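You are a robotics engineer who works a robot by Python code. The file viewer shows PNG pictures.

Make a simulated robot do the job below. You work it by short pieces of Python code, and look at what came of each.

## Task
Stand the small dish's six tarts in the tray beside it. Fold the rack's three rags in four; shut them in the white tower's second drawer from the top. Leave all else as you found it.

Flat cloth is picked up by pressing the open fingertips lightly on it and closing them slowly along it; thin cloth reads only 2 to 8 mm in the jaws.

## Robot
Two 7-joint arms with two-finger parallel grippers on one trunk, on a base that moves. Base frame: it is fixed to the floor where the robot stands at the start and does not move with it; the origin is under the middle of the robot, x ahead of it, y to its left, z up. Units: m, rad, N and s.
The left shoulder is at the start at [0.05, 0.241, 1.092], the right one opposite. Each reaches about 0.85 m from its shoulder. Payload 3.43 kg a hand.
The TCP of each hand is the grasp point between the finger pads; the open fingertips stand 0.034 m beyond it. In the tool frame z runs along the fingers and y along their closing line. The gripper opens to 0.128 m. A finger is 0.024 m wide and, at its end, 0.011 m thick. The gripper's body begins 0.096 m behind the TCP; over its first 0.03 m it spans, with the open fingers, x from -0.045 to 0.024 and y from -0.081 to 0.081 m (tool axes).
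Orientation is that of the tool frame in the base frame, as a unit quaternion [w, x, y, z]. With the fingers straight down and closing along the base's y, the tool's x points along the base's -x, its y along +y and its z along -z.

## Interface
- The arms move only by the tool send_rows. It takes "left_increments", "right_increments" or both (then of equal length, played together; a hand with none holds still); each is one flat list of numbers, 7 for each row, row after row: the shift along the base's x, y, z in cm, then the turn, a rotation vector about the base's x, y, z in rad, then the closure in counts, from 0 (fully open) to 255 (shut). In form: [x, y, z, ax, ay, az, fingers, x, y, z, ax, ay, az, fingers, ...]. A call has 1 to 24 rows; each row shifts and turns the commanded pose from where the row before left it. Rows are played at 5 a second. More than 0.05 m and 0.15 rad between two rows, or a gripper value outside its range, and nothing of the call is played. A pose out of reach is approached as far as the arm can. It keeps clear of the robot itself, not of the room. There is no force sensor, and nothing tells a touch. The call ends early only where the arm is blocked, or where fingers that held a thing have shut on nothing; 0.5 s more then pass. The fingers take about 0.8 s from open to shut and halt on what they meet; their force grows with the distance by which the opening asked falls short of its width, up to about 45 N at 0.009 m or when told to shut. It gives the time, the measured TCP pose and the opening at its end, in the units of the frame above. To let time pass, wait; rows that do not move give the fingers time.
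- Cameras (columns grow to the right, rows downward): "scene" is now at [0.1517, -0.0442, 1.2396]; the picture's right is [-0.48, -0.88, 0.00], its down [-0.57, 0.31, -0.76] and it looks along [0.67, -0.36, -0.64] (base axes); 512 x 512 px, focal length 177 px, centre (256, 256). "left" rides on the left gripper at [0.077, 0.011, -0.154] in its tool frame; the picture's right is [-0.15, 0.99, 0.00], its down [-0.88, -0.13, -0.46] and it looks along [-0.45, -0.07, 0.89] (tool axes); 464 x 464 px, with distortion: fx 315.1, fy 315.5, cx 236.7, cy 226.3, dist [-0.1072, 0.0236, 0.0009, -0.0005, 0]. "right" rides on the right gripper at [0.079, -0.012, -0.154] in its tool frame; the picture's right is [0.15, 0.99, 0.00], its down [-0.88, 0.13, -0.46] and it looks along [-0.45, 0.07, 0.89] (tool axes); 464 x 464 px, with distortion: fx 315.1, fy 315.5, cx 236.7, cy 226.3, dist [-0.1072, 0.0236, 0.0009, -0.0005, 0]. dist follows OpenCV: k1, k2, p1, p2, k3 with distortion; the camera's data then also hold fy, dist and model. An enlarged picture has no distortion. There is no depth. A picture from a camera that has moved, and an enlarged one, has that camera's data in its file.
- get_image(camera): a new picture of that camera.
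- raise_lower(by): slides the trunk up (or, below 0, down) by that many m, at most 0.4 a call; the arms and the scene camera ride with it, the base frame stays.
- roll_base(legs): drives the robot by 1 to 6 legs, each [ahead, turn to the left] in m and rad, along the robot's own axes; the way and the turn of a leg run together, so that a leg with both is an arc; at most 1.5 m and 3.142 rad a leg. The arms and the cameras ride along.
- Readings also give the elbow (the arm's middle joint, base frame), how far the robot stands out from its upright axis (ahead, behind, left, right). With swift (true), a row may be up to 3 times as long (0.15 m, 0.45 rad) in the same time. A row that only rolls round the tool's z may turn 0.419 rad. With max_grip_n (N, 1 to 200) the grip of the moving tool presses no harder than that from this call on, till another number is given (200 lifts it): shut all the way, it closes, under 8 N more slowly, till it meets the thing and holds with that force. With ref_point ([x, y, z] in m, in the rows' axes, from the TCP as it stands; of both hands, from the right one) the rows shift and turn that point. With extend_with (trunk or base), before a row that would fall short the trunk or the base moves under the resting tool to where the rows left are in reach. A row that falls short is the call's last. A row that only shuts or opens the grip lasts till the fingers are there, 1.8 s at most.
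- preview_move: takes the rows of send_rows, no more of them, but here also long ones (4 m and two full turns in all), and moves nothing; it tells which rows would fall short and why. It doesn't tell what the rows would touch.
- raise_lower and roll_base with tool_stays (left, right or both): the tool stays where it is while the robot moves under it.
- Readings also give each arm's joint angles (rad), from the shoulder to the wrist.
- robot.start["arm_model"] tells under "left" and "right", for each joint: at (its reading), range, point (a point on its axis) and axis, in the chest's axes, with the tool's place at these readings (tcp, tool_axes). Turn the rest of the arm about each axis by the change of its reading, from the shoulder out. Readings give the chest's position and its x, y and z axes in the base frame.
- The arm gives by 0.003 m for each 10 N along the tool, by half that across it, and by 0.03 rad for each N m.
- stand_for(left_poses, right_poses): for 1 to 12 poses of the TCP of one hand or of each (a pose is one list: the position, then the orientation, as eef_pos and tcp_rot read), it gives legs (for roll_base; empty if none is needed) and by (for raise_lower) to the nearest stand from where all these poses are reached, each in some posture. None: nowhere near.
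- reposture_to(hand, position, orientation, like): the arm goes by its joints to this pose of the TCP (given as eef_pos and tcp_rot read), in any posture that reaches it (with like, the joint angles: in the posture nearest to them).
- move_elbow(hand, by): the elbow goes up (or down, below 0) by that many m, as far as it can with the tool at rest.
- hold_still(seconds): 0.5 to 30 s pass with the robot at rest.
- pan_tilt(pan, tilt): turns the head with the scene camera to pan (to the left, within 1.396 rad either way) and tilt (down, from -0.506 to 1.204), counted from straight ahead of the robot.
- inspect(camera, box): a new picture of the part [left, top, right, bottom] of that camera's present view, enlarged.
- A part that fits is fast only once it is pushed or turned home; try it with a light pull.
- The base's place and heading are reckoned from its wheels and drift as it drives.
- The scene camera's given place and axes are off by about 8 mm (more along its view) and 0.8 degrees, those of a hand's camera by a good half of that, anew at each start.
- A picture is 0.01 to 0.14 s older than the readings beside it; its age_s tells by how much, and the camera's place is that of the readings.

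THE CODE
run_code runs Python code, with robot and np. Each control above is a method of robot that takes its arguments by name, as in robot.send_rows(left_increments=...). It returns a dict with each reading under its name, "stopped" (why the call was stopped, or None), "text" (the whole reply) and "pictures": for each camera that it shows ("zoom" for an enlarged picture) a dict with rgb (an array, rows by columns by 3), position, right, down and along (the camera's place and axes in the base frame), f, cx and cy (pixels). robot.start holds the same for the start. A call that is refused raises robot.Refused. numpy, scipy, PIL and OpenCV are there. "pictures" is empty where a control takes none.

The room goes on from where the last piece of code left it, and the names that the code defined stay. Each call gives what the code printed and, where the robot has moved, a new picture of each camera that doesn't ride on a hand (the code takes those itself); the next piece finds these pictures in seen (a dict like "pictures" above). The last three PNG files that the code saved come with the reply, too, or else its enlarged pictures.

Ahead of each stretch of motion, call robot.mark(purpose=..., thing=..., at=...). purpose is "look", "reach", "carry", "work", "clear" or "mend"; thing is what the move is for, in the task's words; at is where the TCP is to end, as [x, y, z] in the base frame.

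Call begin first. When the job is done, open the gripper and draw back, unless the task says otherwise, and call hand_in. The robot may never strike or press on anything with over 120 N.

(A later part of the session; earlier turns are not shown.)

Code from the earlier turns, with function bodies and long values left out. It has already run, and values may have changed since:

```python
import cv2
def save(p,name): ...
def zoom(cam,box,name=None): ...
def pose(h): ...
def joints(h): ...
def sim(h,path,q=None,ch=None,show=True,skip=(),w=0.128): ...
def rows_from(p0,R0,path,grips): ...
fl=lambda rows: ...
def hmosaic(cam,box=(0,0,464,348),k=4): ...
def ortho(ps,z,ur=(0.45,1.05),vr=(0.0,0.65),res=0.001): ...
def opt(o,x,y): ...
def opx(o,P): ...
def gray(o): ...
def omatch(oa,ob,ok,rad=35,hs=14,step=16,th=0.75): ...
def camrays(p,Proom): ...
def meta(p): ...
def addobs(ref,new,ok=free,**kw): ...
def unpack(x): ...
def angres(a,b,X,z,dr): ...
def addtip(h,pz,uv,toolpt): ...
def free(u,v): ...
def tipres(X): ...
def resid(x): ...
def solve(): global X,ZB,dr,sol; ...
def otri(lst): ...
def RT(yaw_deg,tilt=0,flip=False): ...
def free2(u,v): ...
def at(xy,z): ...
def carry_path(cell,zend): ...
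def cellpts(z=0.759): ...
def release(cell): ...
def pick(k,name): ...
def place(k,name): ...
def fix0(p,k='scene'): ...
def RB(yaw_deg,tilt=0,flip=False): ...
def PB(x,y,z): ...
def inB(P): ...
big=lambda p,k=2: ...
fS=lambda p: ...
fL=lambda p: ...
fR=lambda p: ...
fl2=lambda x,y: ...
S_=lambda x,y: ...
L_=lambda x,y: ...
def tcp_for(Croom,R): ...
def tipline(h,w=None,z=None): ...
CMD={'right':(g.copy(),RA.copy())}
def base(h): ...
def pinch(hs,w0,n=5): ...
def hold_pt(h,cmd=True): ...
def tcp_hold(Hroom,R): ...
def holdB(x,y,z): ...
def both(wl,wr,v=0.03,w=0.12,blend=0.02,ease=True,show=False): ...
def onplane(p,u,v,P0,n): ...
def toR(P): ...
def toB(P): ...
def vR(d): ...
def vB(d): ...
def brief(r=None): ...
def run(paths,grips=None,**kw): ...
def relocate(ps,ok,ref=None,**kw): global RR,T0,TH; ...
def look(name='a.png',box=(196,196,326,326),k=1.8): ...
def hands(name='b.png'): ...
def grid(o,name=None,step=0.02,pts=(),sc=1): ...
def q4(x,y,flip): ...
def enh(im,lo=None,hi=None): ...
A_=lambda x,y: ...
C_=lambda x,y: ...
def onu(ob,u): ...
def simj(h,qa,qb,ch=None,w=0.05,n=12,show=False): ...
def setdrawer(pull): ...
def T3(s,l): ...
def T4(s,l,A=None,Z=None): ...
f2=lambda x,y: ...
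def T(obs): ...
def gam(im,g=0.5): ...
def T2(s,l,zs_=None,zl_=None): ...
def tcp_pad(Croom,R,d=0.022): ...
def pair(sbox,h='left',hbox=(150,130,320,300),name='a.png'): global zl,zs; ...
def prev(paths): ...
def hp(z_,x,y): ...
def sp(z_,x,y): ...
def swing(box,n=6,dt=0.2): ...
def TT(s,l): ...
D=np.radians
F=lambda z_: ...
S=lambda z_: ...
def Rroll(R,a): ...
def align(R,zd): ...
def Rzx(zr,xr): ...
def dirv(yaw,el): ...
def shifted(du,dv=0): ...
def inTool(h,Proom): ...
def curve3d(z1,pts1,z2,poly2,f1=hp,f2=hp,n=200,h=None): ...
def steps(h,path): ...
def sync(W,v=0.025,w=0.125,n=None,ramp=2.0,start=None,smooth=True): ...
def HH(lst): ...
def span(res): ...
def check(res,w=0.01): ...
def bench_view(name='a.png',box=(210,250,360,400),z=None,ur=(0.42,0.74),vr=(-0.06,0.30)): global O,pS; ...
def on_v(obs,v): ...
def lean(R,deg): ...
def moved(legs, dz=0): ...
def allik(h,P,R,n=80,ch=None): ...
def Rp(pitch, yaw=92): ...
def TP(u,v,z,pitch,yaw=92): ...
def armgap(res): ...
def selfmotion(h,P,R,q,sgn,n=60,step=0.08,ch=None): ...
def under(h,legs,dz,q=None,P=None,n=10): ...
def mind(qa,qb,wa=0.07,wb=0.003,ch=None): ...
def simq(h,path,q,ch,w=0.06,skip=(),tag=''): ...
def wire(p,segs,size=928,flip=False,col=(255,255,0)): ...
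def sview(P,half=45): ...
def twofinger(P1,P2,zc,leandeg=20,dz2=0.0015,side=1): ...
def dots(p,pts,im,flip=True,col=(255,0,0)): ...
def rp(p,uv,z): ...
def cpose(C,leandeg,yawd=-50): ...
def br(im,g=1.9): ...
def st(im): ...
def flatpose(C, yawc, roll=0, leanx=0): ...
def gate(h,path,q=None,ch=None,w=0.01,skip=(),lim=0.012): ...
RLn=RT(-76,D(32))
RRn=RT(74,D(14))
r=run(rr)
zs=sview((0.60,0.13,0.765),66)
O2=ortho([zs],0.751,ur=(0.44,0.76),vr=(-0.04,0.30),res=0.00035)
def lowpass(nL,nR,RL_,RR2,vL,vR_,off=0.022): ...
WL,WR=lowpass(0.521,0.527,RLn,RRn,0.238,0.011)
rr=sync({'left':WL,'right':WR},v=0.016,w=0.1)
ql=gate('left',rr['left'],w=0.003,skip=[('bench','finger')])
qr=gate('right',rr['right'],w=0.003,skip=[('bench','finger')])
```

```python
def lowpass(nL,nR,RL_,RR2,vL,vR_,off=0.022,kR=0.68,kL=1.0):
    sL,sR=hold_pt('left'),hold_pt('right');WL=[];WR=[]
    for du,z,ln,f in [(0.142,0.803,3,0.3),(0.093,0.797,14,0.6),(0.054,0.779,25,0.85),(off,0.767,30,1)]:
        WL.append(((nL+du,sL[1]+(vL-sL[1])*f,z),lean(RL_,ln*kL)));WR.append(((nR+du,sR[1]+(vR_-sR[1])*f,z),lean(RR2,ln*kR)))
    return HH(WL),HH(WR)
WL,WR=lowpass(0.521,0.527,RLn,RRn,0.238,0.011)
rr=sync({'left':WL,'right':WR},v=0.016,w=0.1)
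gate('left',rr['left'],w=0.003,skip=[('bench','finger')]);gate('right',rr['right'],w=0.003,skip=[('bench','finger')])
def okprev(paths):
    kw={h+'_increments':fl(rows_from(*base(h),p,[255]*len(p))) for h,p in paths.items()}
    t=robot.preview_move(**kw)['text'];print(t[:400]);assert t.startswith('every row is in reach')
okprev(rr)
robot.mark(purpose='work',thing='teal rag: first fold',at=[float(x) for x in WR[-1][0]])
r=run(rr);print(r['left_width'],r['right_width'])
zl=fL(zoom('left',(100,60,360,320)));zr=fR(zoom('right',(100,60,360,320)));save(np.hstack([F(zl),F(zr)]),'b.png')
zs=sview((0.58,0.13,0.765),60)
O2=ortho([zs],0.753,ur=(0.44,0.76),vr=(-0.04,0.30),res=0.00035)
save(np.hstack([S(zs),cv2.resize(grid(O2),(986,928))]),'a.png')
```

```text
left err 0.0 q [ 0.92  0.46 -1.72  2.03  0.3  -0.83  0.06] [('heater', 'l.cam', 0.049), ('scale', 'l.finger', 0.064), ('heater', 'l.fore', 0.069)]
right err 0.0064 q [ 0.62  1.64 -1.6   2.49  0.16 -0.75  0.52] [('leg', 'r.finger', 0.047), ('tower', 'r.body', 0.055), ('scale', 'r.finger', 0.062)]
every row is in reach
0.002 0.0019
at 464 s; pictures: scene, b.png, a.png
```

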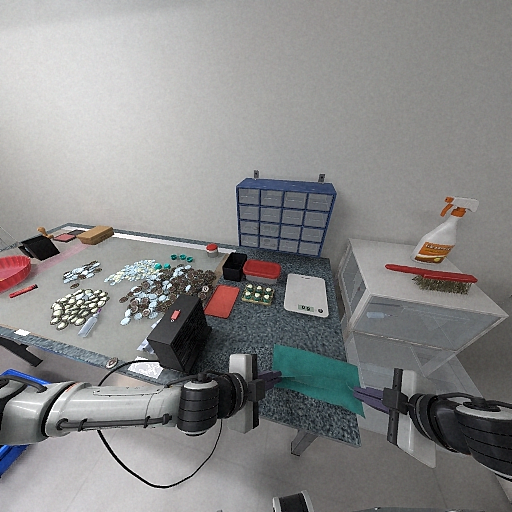

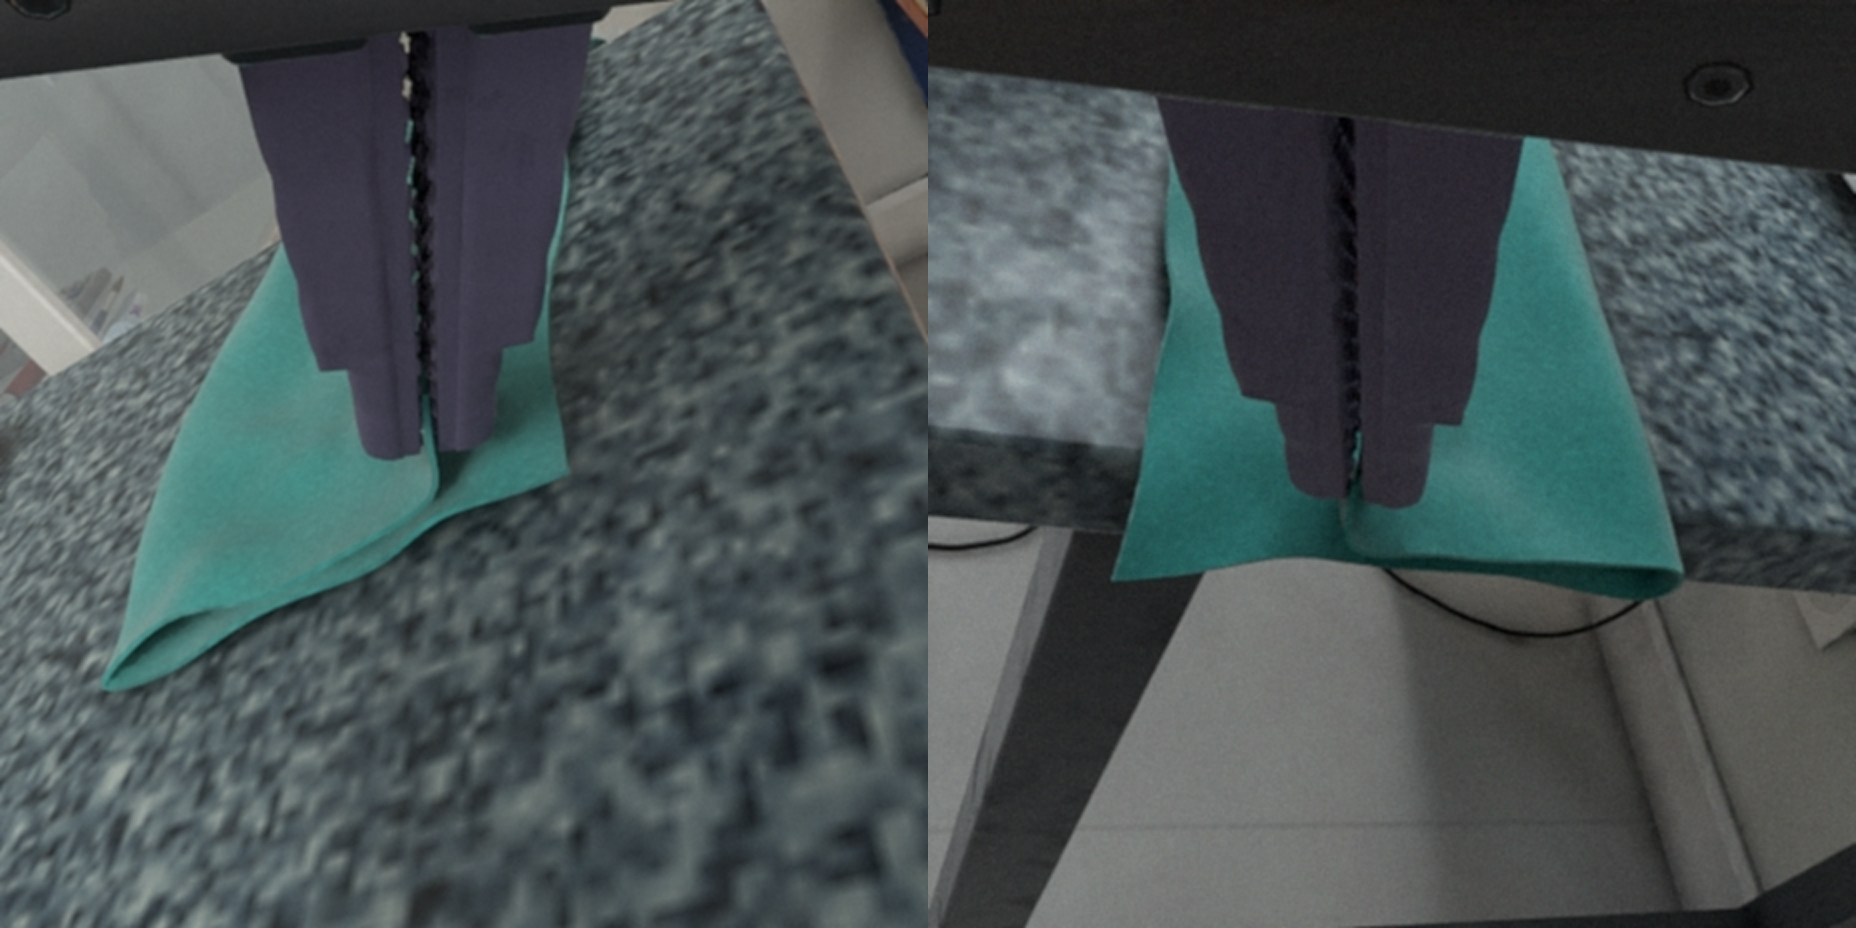

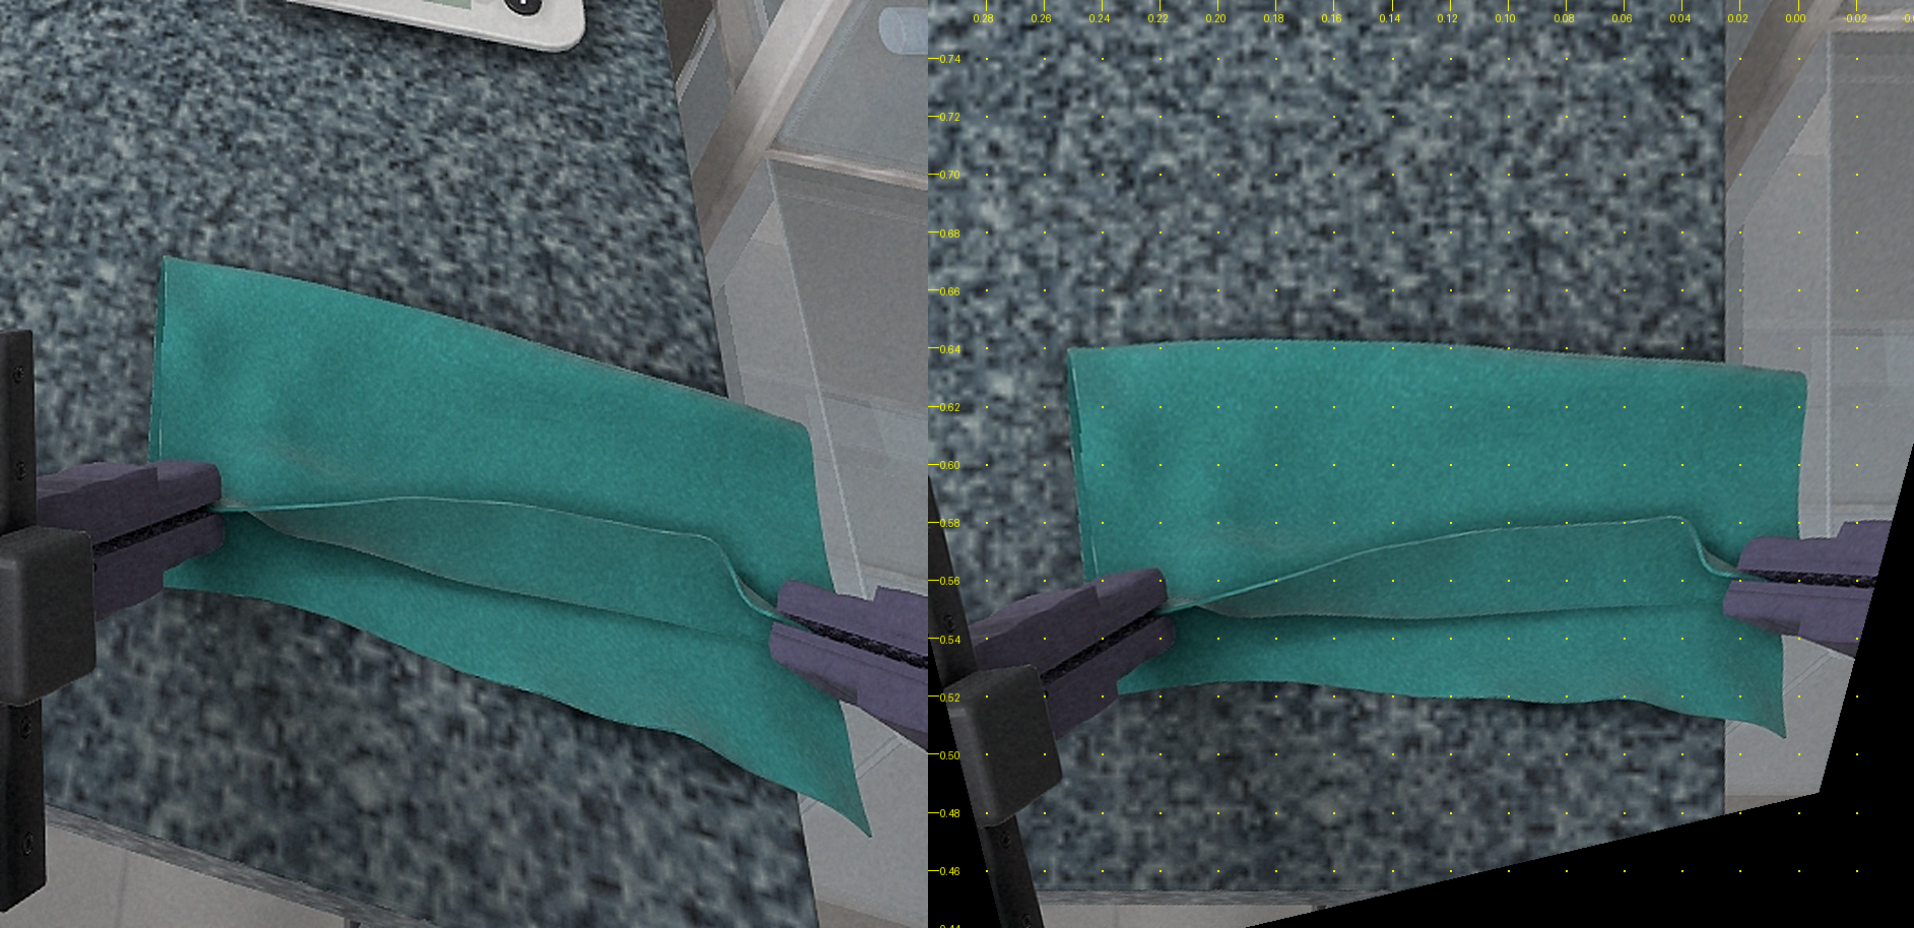

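```python
RL2=RT(-80,D(42));RR2=RT(82,D(42))
WL=HH([((0.545,0.250,0.772),lean(RT(-78,D(37)),32)),((0.548,0.260,0.785),lean(RL2,34))])
WR=HH([((0.549,0.021,0.772),lean(RT(78,D(28)),25)),((0.546,0.030,0.785),lean(RR2,32))])
rr=sync({'left':WL,'right':WR},v=0.01,w=0.1)
span(rr);gate('left',rr['left'],w=0.003,skip=[('bench','finger')]);gate('right',rr['right'],w=0.003,skip=[('bench','finger')]);okprev(rr)
```

```text
rows 7 span 0.2274 0.23
left err 0.0 q [ 0.99  0.62 -1.77  2.02  0.36 -0.47 -0.09] [('heater', 'l.cam', 0.018), ('heater', 'l.wrist', 0.058), ('heater', 'l.fore', 0.065)]
right err 0.0045 q [ 0.69  1.73 -1.98  2.24 -1.77 -0.5   1.94] [('leg', 'r.finger', 0.048), ('post', 'r.fore', 0.068), ('post', 'r.upper', 0.068)]
every row is in reach
at 464 s; pictures: scene
```

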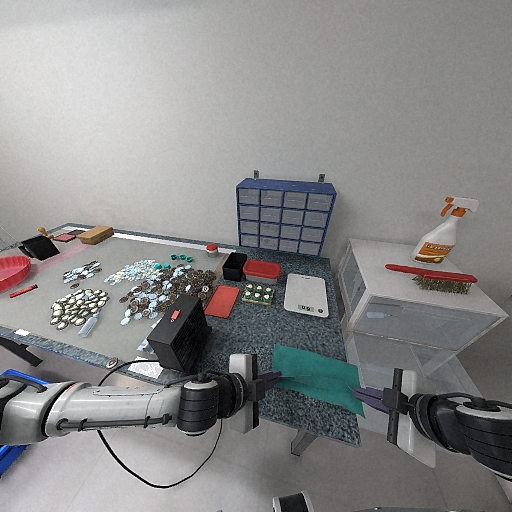

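```python
RL2=RT(-80,D(38));RR2=RT(82,D(42))
WL=HH([((0.545,0.248,0.772),lean(RT(-78,D(35)),32)),((0.548,0.257,0.785),lean(RL2,35))])
WR=HH([((0.549,0.022,0.772),lean(RT(78,D(28)),25)),((0.546,0.031,0.785),lean(RR2,32))])
rr=sync({'left':WL,'right':WR},v=0.01,w=0.1)
span(rr);gate('left',rr['left'],w=0.003,skip=[('bench','finger')]);gate('right',rr['right'],w=0.003,skip=[('bench','finger')]);okprev(rr)
robot.mark(purpose='mend',thing='teal rag: tighten the held edge so it lies out',at=[float(x) for x in WR[-1][0]])
r=run(rr);print(r['left_width'],r['right_width'],joints('right').round(2))
zl=fL(zoom('left',(100,60,360,320)));zr=fR(zoom('right',(100,60,360,320)));save(np.hstack([F(zl),F(zr)]),'b.png')
zs=sview((0.58,0.13,0.765),60)
O2=ortho([zs],0.753,ur=(0.44,0.76),vr=(-0.04,0.30),res=0.00035)
save(np.hstack([S(zs),cv2.resize(grid(O2),(986,928))]),'a.png')
```

```text
rows 7 span 0.2259 0.227
left err 0.0 q [ 0.97  0.58 -1.74  2.05  0.3  -0.61 -0.06] [('heater', 'l.cam', 0.032), ('bench', 'l.body', 0.072), ('heater', 'l.wrist', 0.076)]
right err 0.0045 q [ 0.69  1.73 -1.98  2.24 -1.76 -0.5   1.93] [('leg', 'r.finger', 0.048), ('post', 'r.fore', 0.068), ('post', 'r.upper', 0.068)]
every row is in reach
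0.002 0.0019 [ 0.74  1.74 -2.02  2.24 -1.77 -0.48  1.95]
at 466 s; pictures: scene, b.png, a.png
```

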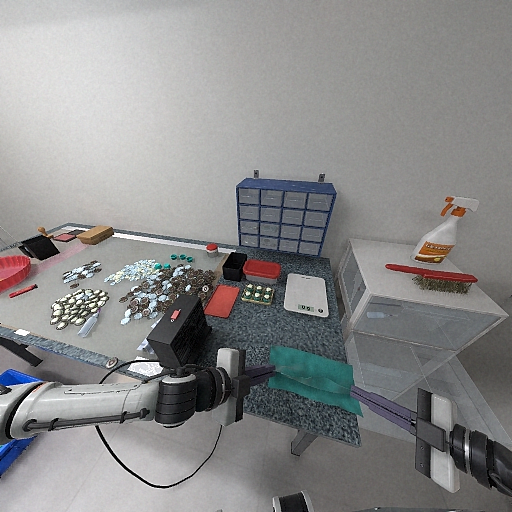

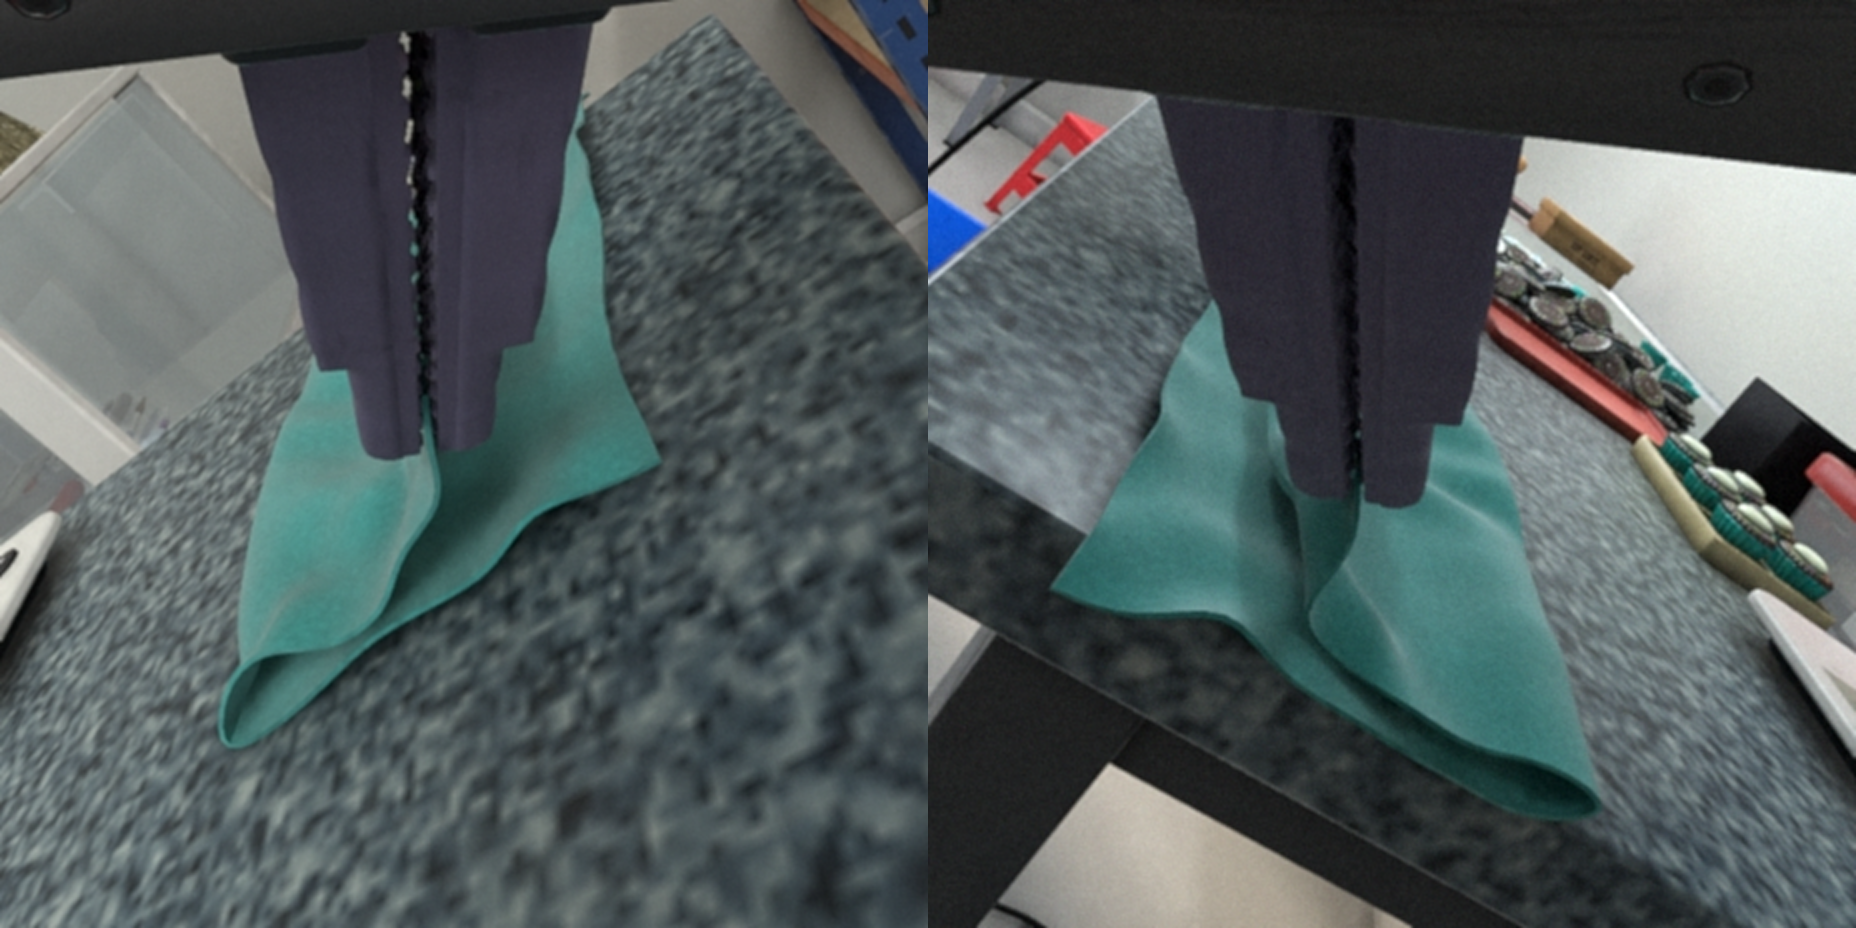

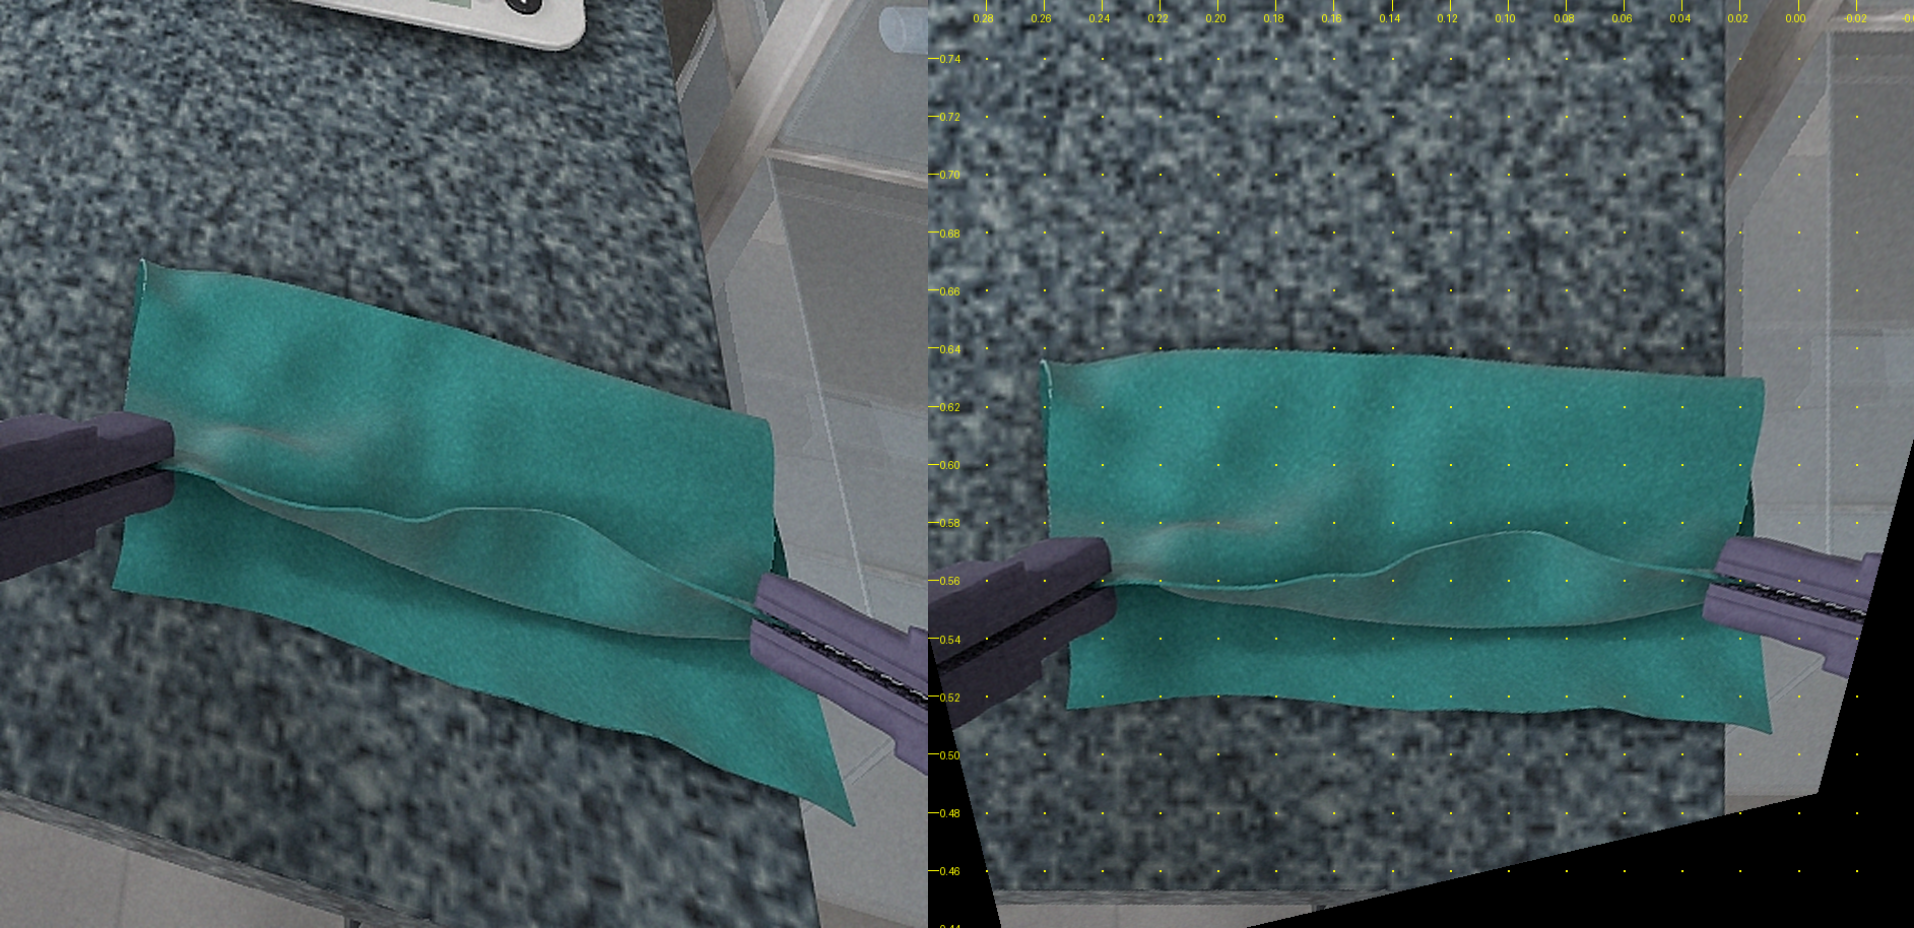

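```python
WL=HH([((0.544,0.260,0.787),lean(RL2,42))])
WR=HH([((0.541,0.027,0.787),lean(RR2,41))])
rr=sync({'left':WL,'right':WR},v=0.005,w=0.06)
span(rr);gate('left',rr['left'],w=0.003,skip=[('bench','finger')]);gate('right',rr['right'],w=0.003,skip=[('bench','finger')]);okprev(rr)
r=run(rr);print(r['left_width'],r['right_width'],joints('right').round(2))
zs=sview((0.56,0.14,0.775),50);zr=fR(zoom('right',(100,60,360,320)))
save(np.hstack([S(zs),F(zr)]),'a.png')
```

```text
rows 4 span 0.2269 0.233
left err 0.0 q [ 0.84  0.62 -1.69  2.08  0.07 -0.61 -0.05] [('heater', 'l.cam', 0.034), ('bench', 'l.body', 0.066), ('heaterfoot', 'l.cam', 0.077)]
right err 0.0 q [ 0.7   1.67 -2.12  2.2  -1.78 -0.73  1.78] [('leg', 'r.finger', 0.058), ('post', 'r.fore', 0.068), ('post', 'r.upper', 0.068)]
every row is in reach
0.002 0.0019 [ 0.69  1.67 -2.11  2.19 -1.79 -0.73  1.79]
at 467 s; pictures: scene, a.png
```

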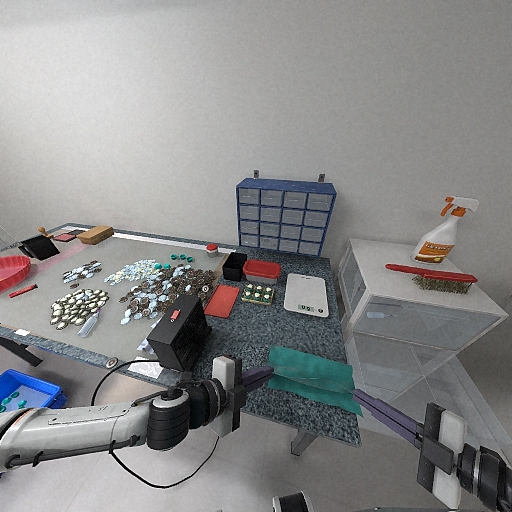

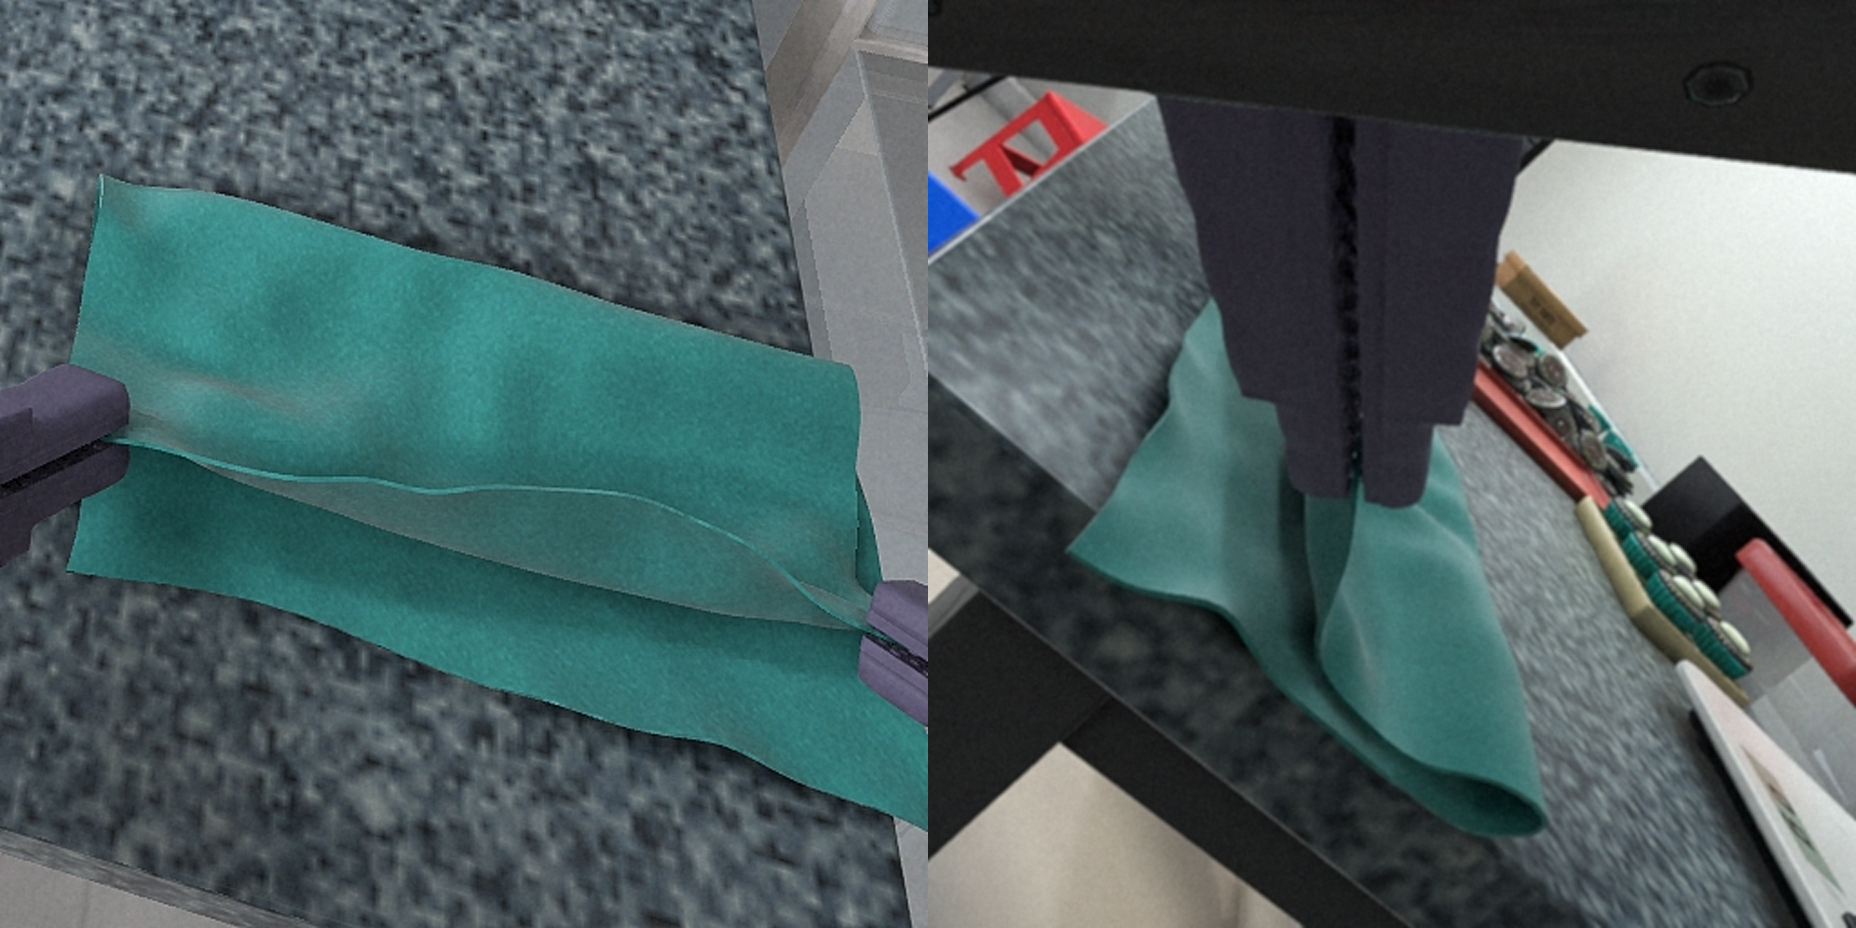

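```python
RL2=RT(-80,D(46));RR2=RT(82,D(54))
WL=HH([((0.541,0.259,0.790),lean(RL2,44))])
WR=HH([((0.538,0.023,0.790),lean(RR2,43))])
rr=sync({'left':WL,'right':WR},v=0.005,w=0.06)
span(rr);gate('left',rr['left'],w=0.003,skip=[('bench','finger')]);gate('right',rr['right'],w=0.003,skip=[('bench','finger')]);okprev(rr)
r=run(rr);print(r['left_width'],r['right_width'],joints('right').round(2),[(vR(pose(h)[0]-CMD[h][0])*1000).round(1) for h in CMD])
zs=sview((0.56,0.14,0.775),50);zr=fR(zoom('right',(100,60,360,320)))
save(np.hstack([S(zs),F(zr)]),'a.png')
```

```text
rows 5 span 0.2332 0.236
left err 0.0 q [ 0.81  0.69 -1.68  2.02  0.03 -0.34 -0.06] [('heater', 'l.cam', 0.026), ('heaterfoot', 'l.cam', 0.054), ('bench', 'l.body', 0.054)]
right err 0.0 q [ 0.66  1.6  -2.12  1.97 -2.14 -0.94  2.1 ] [('leg', 'r.finger', 0.06), ('post', 'r.fore', 0.074), ('post', 'r.upper', 0.074)]
every row is in reach
0.002 0.0019 [ 0.65  1.6  -2.11  1.98 -2.14 -0.94  2.11] [array([-0.2,  0.6,  0.8]), array([-0.8, -0.2,  0.8])]
at 468 s; pictures: scene, a.png
```

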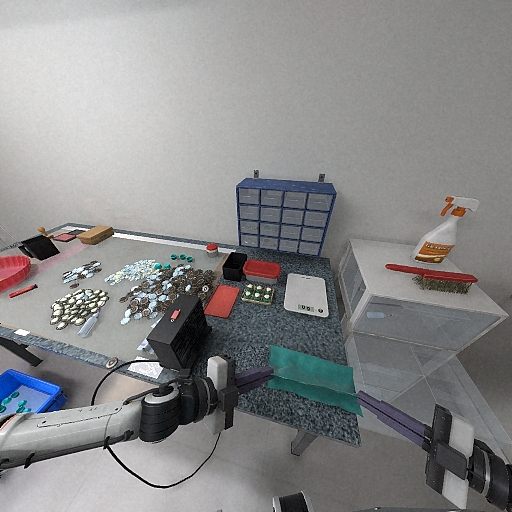

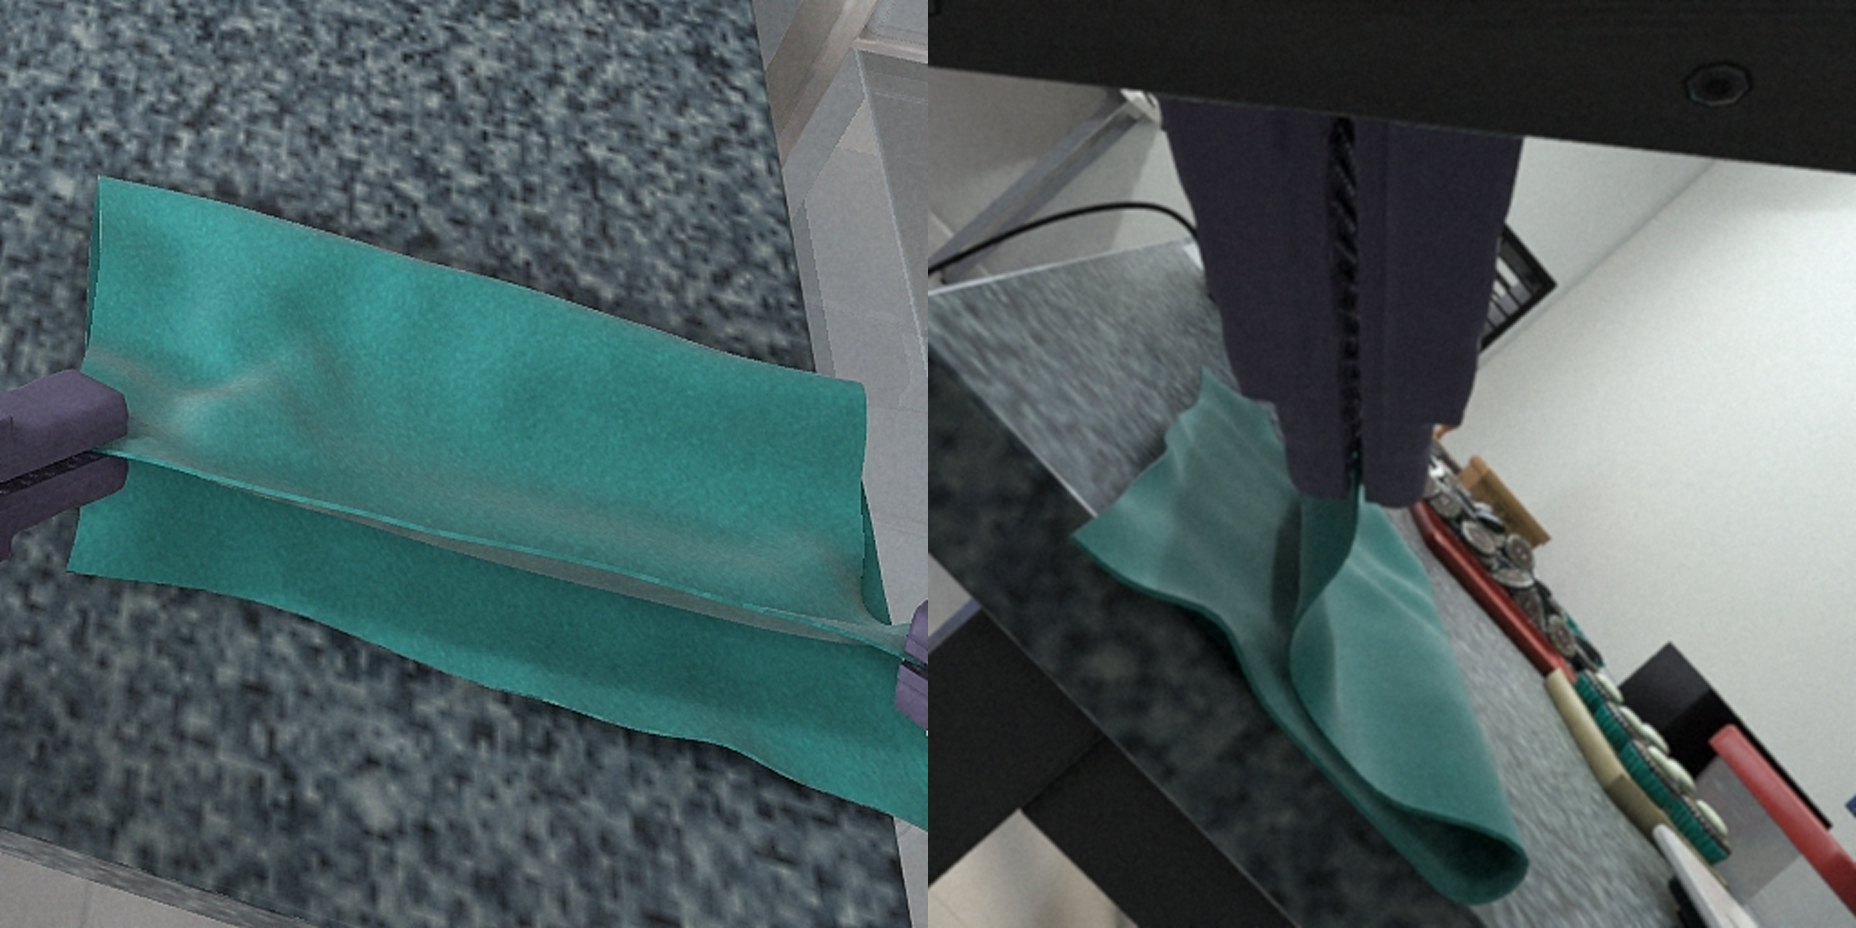

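```python
WL=HH([((0.531,0.257,0.776),lean(RL2,45)),((0.524,0.254,0.764),lean(RL2,46)),((0.523,0.244,0.763),lean(RL2,46))])
WR=HH([((0.527,0.021,0.776),lean(RR2,44)),((0.519,0.018,0.764),lean(RR2,45)),((0.518,0.008,0.763),lean(RR2,45))])
rr=sync({'left':WL,'right':WR},v=0.007,w=0.06)
span(rr);gate('left',rr['left'],w=0.003,skip=[('bench','finger'),('leg','finger')]);gate('right',rr['right'],w=0.003,skip=[('bench','finger'),('leg','finger')]);okprev(rr)
robot.mark(purpose='work',thing='teal rag: first fold',at=[float(x) for x in WR[-1][0]])
r=run(rr);print(r['left_width'],r['right_width'],joints('right').round(2),[(vR(pose(h)[0]-CMD[h][0])*1000).round(1) for h in CMD])
zs=sview((0.56,0.13,0.76),58)
O2=ortho([zs],0.753,ur=(0.44,0.70),vr=(-0.04,0.30),res=0.00035)
save(np.hstack([S(zs),cv2.resize(grid(O2),(1213,928))]),'a.png')
```

```text
rows 8 span 0.236 0.2361
left err 0.0 q [ 0.63  0.66 -1.61  1.98 -0.13 -0.33 -0.08] [('heater', 'l.cam', 0.027), ('bench', 'l.cam', 0.04), ('heaterfoot', 'l.cam', 0.044)]
right err 0.0 q [ 0.58  1.49 -2.17  1.85 -2.1  -1.1   2.01] [('post', 'r.fore', 0.084), ('post', 'r.upper', 0.084), ('shelf', 'r.fore', 0.086)]
every row is in reach
left off by mm [-1.1 -0.3  1. ]
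0.002 0.0019 [ 0.57  1.49 -2.16  1.85 -2.1  -1.1   2.02] [array([-0.1,  0.1,  0.4]), array([-1.1, -0.3,  1. ])]
at 470 s; pictures: scene
```

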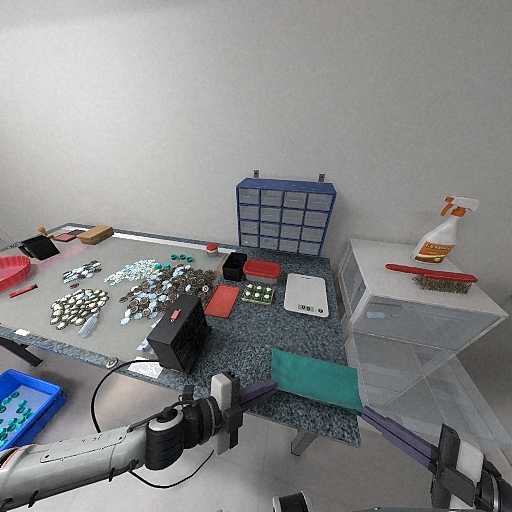

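```python
def bview(P=(0.56,0.13,0.76),half=58,z=0.753,name='a.png',ur=(0.44,0.72),vr=(-0.03,0.28)):
    global zs,O2
    zs=sview(P,half);O2=ortho([zs],z,ur=ur,vr=vr,res=(vr[1]-vr[0])/928);g=grid(O2);im=np.zeros((928,928,3),np.uint8);im[:min(928,g.shape[0]),:g.shape[1]]=g[:928,:928]
    save(np.hstack([S(zs),im]),name)
bview()
```

```text
at 470 s; pictures: a.png
```

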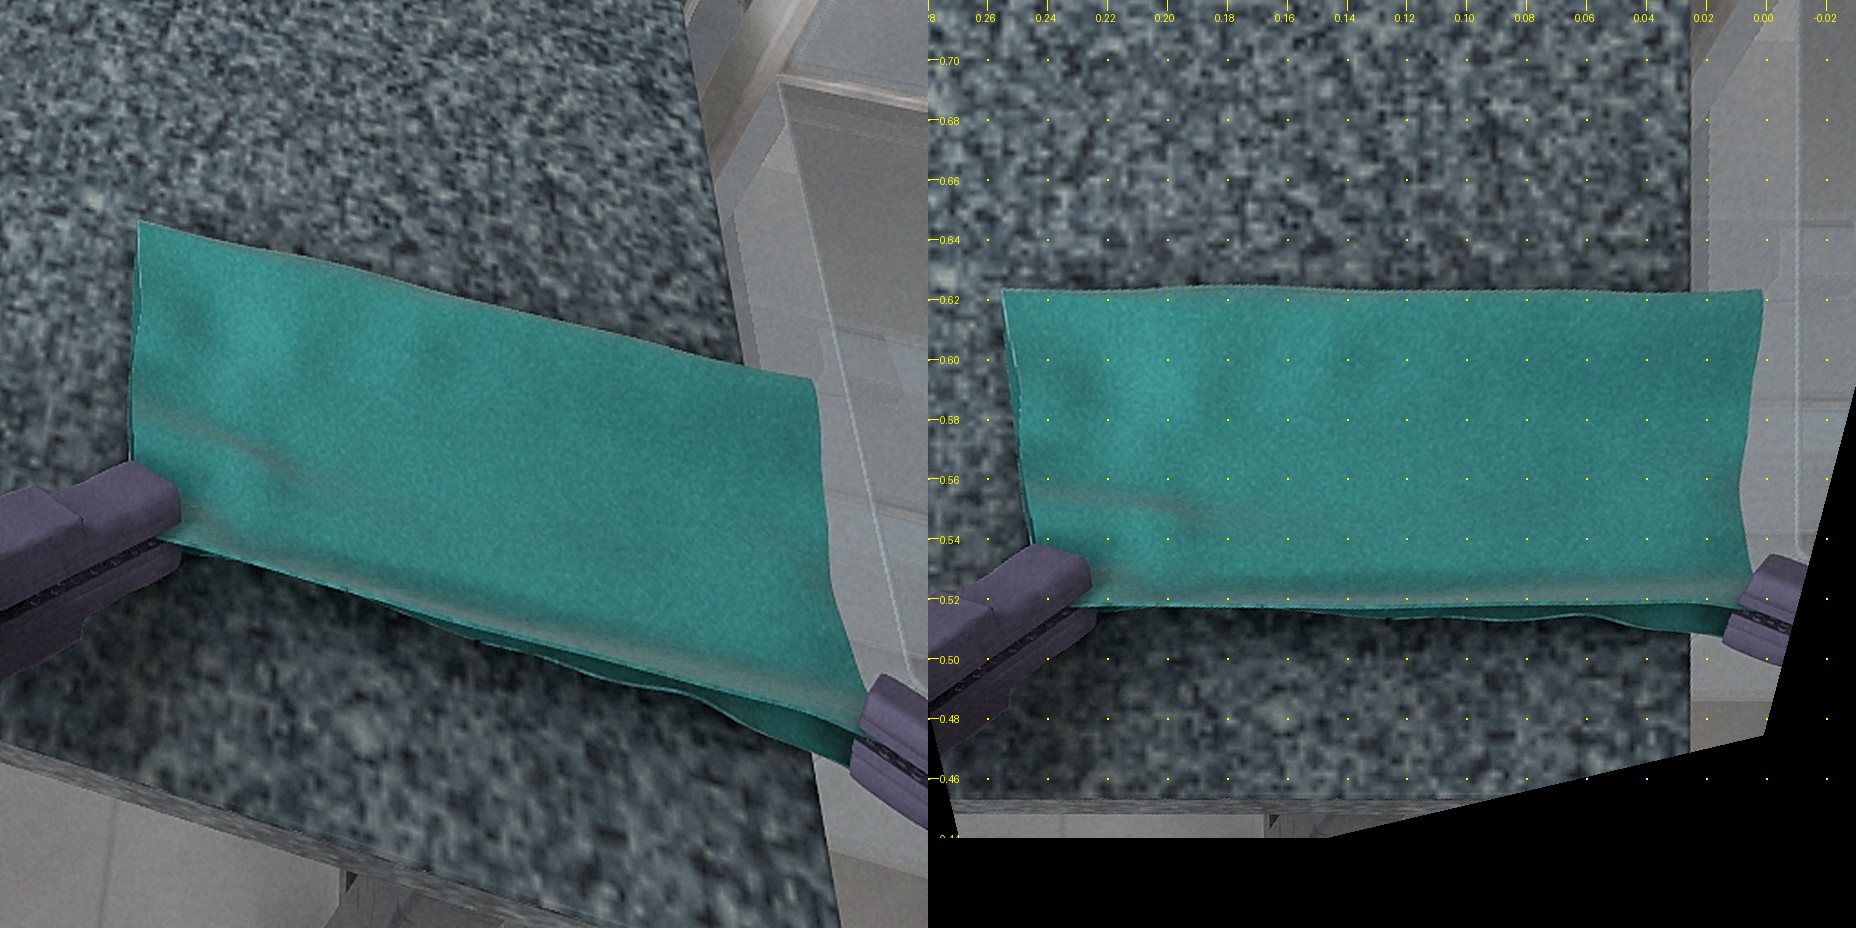

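```python
pl,Rl=base('left');pr,Rr=base('right');dv=vB(np.array([0,-0.007,0]))
rs={'left':[(pl+dv*0.5,Rl),(pl+dv,Rl)],'right':[(pr+dv*0.5,Rr),(pr+dv,Rr)]}
st_={'left':rs['left'][-1],'right':rs['right'][-1]}
pl,pr=pl+dv,pr+dv
WL=[(pl-0.03*Rl[:,2]+[0,0,0.004],Rl),HH([((0.49,0.28,0.85),lean(RT(-74,D(40)),25))])[0],HH([((0.52,0.36,1.03),RT(-48,D(42)))])[0],(PB(0.42,0.21,1.22),RB(-25,0.9))]
Pin=TP(0.565,0.238,0.775,-92,90)
WR=[(pr-0.03*Rr[:,2]+[0,0,0.004],Rr),HH([((0.535,0.0,0.82),lean(RT(70,D(30)),18))])[0],TP(0.565,0.10,0.84,-88,118),TP(0.565,0.225,0.805,-92,92),Pin]
rl=sync({'left':WL},start=st_,v=0.04,w=0.14);rr=sync({'right':WR},start=st_,v=0.035,w=0.14)
print(len(rl['left']),len(rr['right']))
gate('left',rl['left'],w=0.024,skip=[('bench','finger'),('leg','finger')]);q=sim('right',rr['right'][::2],show=True,w=0.03)
prev({'left':rs['left']+rl['left']});prev({'right':(rs['right']+rr['right'])[:24]})
```

```text
17 20
left err 0.0 q [ 1.91  1.27 -1.11  2.32  1.63 -1.36  0.72] [('bench', 'l.cam', 0.046), ('heater', 'l.cam', 0.054), ('bench', 'l.body', 0.054)]
0 tcp [ 0.493 -0.029  0.782] elb [ 0.42  -0.289  1.14 ] wr [ 0.382 -0.226  0.849] [ 0.56  1.51 -2.17  1.83 -2.13 -1.13  2.04] 0.0
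1 tcp [ 0.488 -0.042  0.806] elb [ 0.392 -0.301  1.189] wr [ 0.37  -0.224  0.899] [ 0.59  1.7  -2.16  2.01 -2.13 -0.96  2.12] 0.0
2 tcp [ 0.504 -0.028  0.831] elb [ 0.351 -0.303  1.241] wr [ 0.387 -0.179  0.969] [ 0.65  1.92 -2.02  2.31 -1.9  -0.52  2.13] 0.0
3 tcp [ 0.522 -0.009  0.848] elb [ 0.36  -0.295  1.266] wr [ 0.424 -0.13   1.023] [ 0.49  1.98 -1.63  2.49 -0.85 -0.27  1.48] 0.0068
4 tcp [0.536 0.012 0.859] elb [ 0.476 -0.217  1.32 ] wr [ 0.477 -0.09   1.048] [-0.44  2.18 -0.64  2.49 -0.52 -0.39  1.84] 0.0414
5 tcp [0.548 0.038 0.867] elb [ 0.521 -0.111  1.369] wr [ 0.516 -0.016  1.084] [-0.63  2.55 -0.23  2.49  0.15 -0.31  1.91] 0.0335
6 tcp [0.559 0.071 0.873] elb [ 0.527 -0.103  1.366] wr [0.534 0.048 1.106] [-0.66  2.54  0.1   2.45  1.27 -0.45  1.25] 0.0
7 tcp [0.567 0.114 0.873] elb [ 0.555 -0.087  1.337] wr [0.57  0.109 1.109] [-0.83  2.55  0.4   2.26  1.73 -0.68  1.16] 0.0
8 tcp [0.566 0.193 0.856] elb [ 0.59  -0.068  1.275] wr [0.568 0.176 1.101] [-1.13  2.55  0.79  2.14  1.63 -0.93  1.57] 0.0255
9 tcp [0.565 0.236 0.819] elb [ 0.59  -0.068  1.274] wr [0.571 0.169 1.091] [-1.13  2.55  0.75  2.13  1.6  -0.83  1.73] 0.0955
right err 0.0955 q [-1.13  2.55  0.75  2.13  1.6  -0.83  1.73] elb [ 0.59  -0.068  1.274] [('bench', 'r.finger', 0.022), ('leg', 'r.finger', 0.059), ('post', 'r.fore', 0.063), ('post', 'r.upper', 0.063), ('shelf', 'r.fore', 0.079)]
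every row is in reach
right hand would fall short: row 10, 11, 12, 13, 14, 15, 16, 17, 18, 19, 20 (row 10: joint 4 at its end (1 is at the shoulder); short by 0.013 m and 0.14 rad; another posture of the arm reaches the last pose; with extend_with the robot looks for a place from which the rows are in reach)
at 470 s; pictures: scene
```

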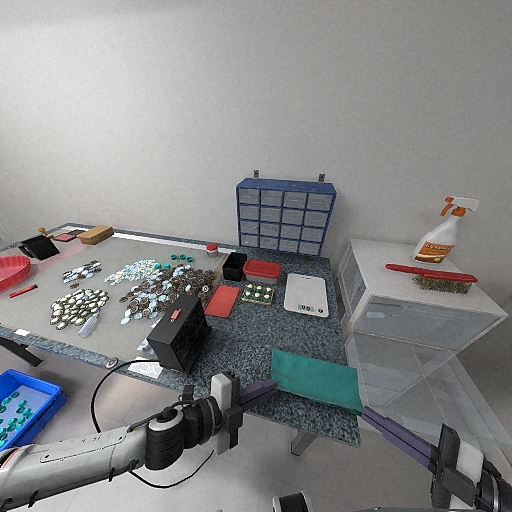

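```python
WR=[(pr-0.028*Rr[:,2]+[0,0,0.004],Rr),HH([((0.555,-0.022,0.795),lean(RT(76,D(36)),22))])[0],HH([((0.59,0.02,0.805),lean(RT(58,D(16)),6))])[0],TP(0.585,0.12,0.805,-89,112),TP(0.566,0.225,0.795,-92,92),Pin]
rr=sync({'right':WR},start=st_,v=0.04,w=0.145);print(len(rr['right']))
q=sim('right',rr['right'],show=False,w=0.03)
prev({'right':(rs['right']+rr['right'])[:24]})
```

```text
20
right err 0.1049 q [-1.13  2.55  0.72  2.14  1.59 -0.8   1.74] elb [ 0.59  -0.068  1.274] [('bench', 'r.finger', 0.023), ('leg', 'r.finger', 0.06), ('post', 'r.fore', 0.062), ('post', 'r.upper', 0.062), ('shelf', 'r.fore', 0.079)]
right hand would fall short: row 19, 20, 21, 22 (row 19: joint 1, 2 at its end (1 is at the shoulder); short by 0.009 m and 0.017 rad; another posture of the arm reaches the last pose; with extend_with the robot looks for a place from which the rows are in reach)
at 470 s; pictures: scene
```

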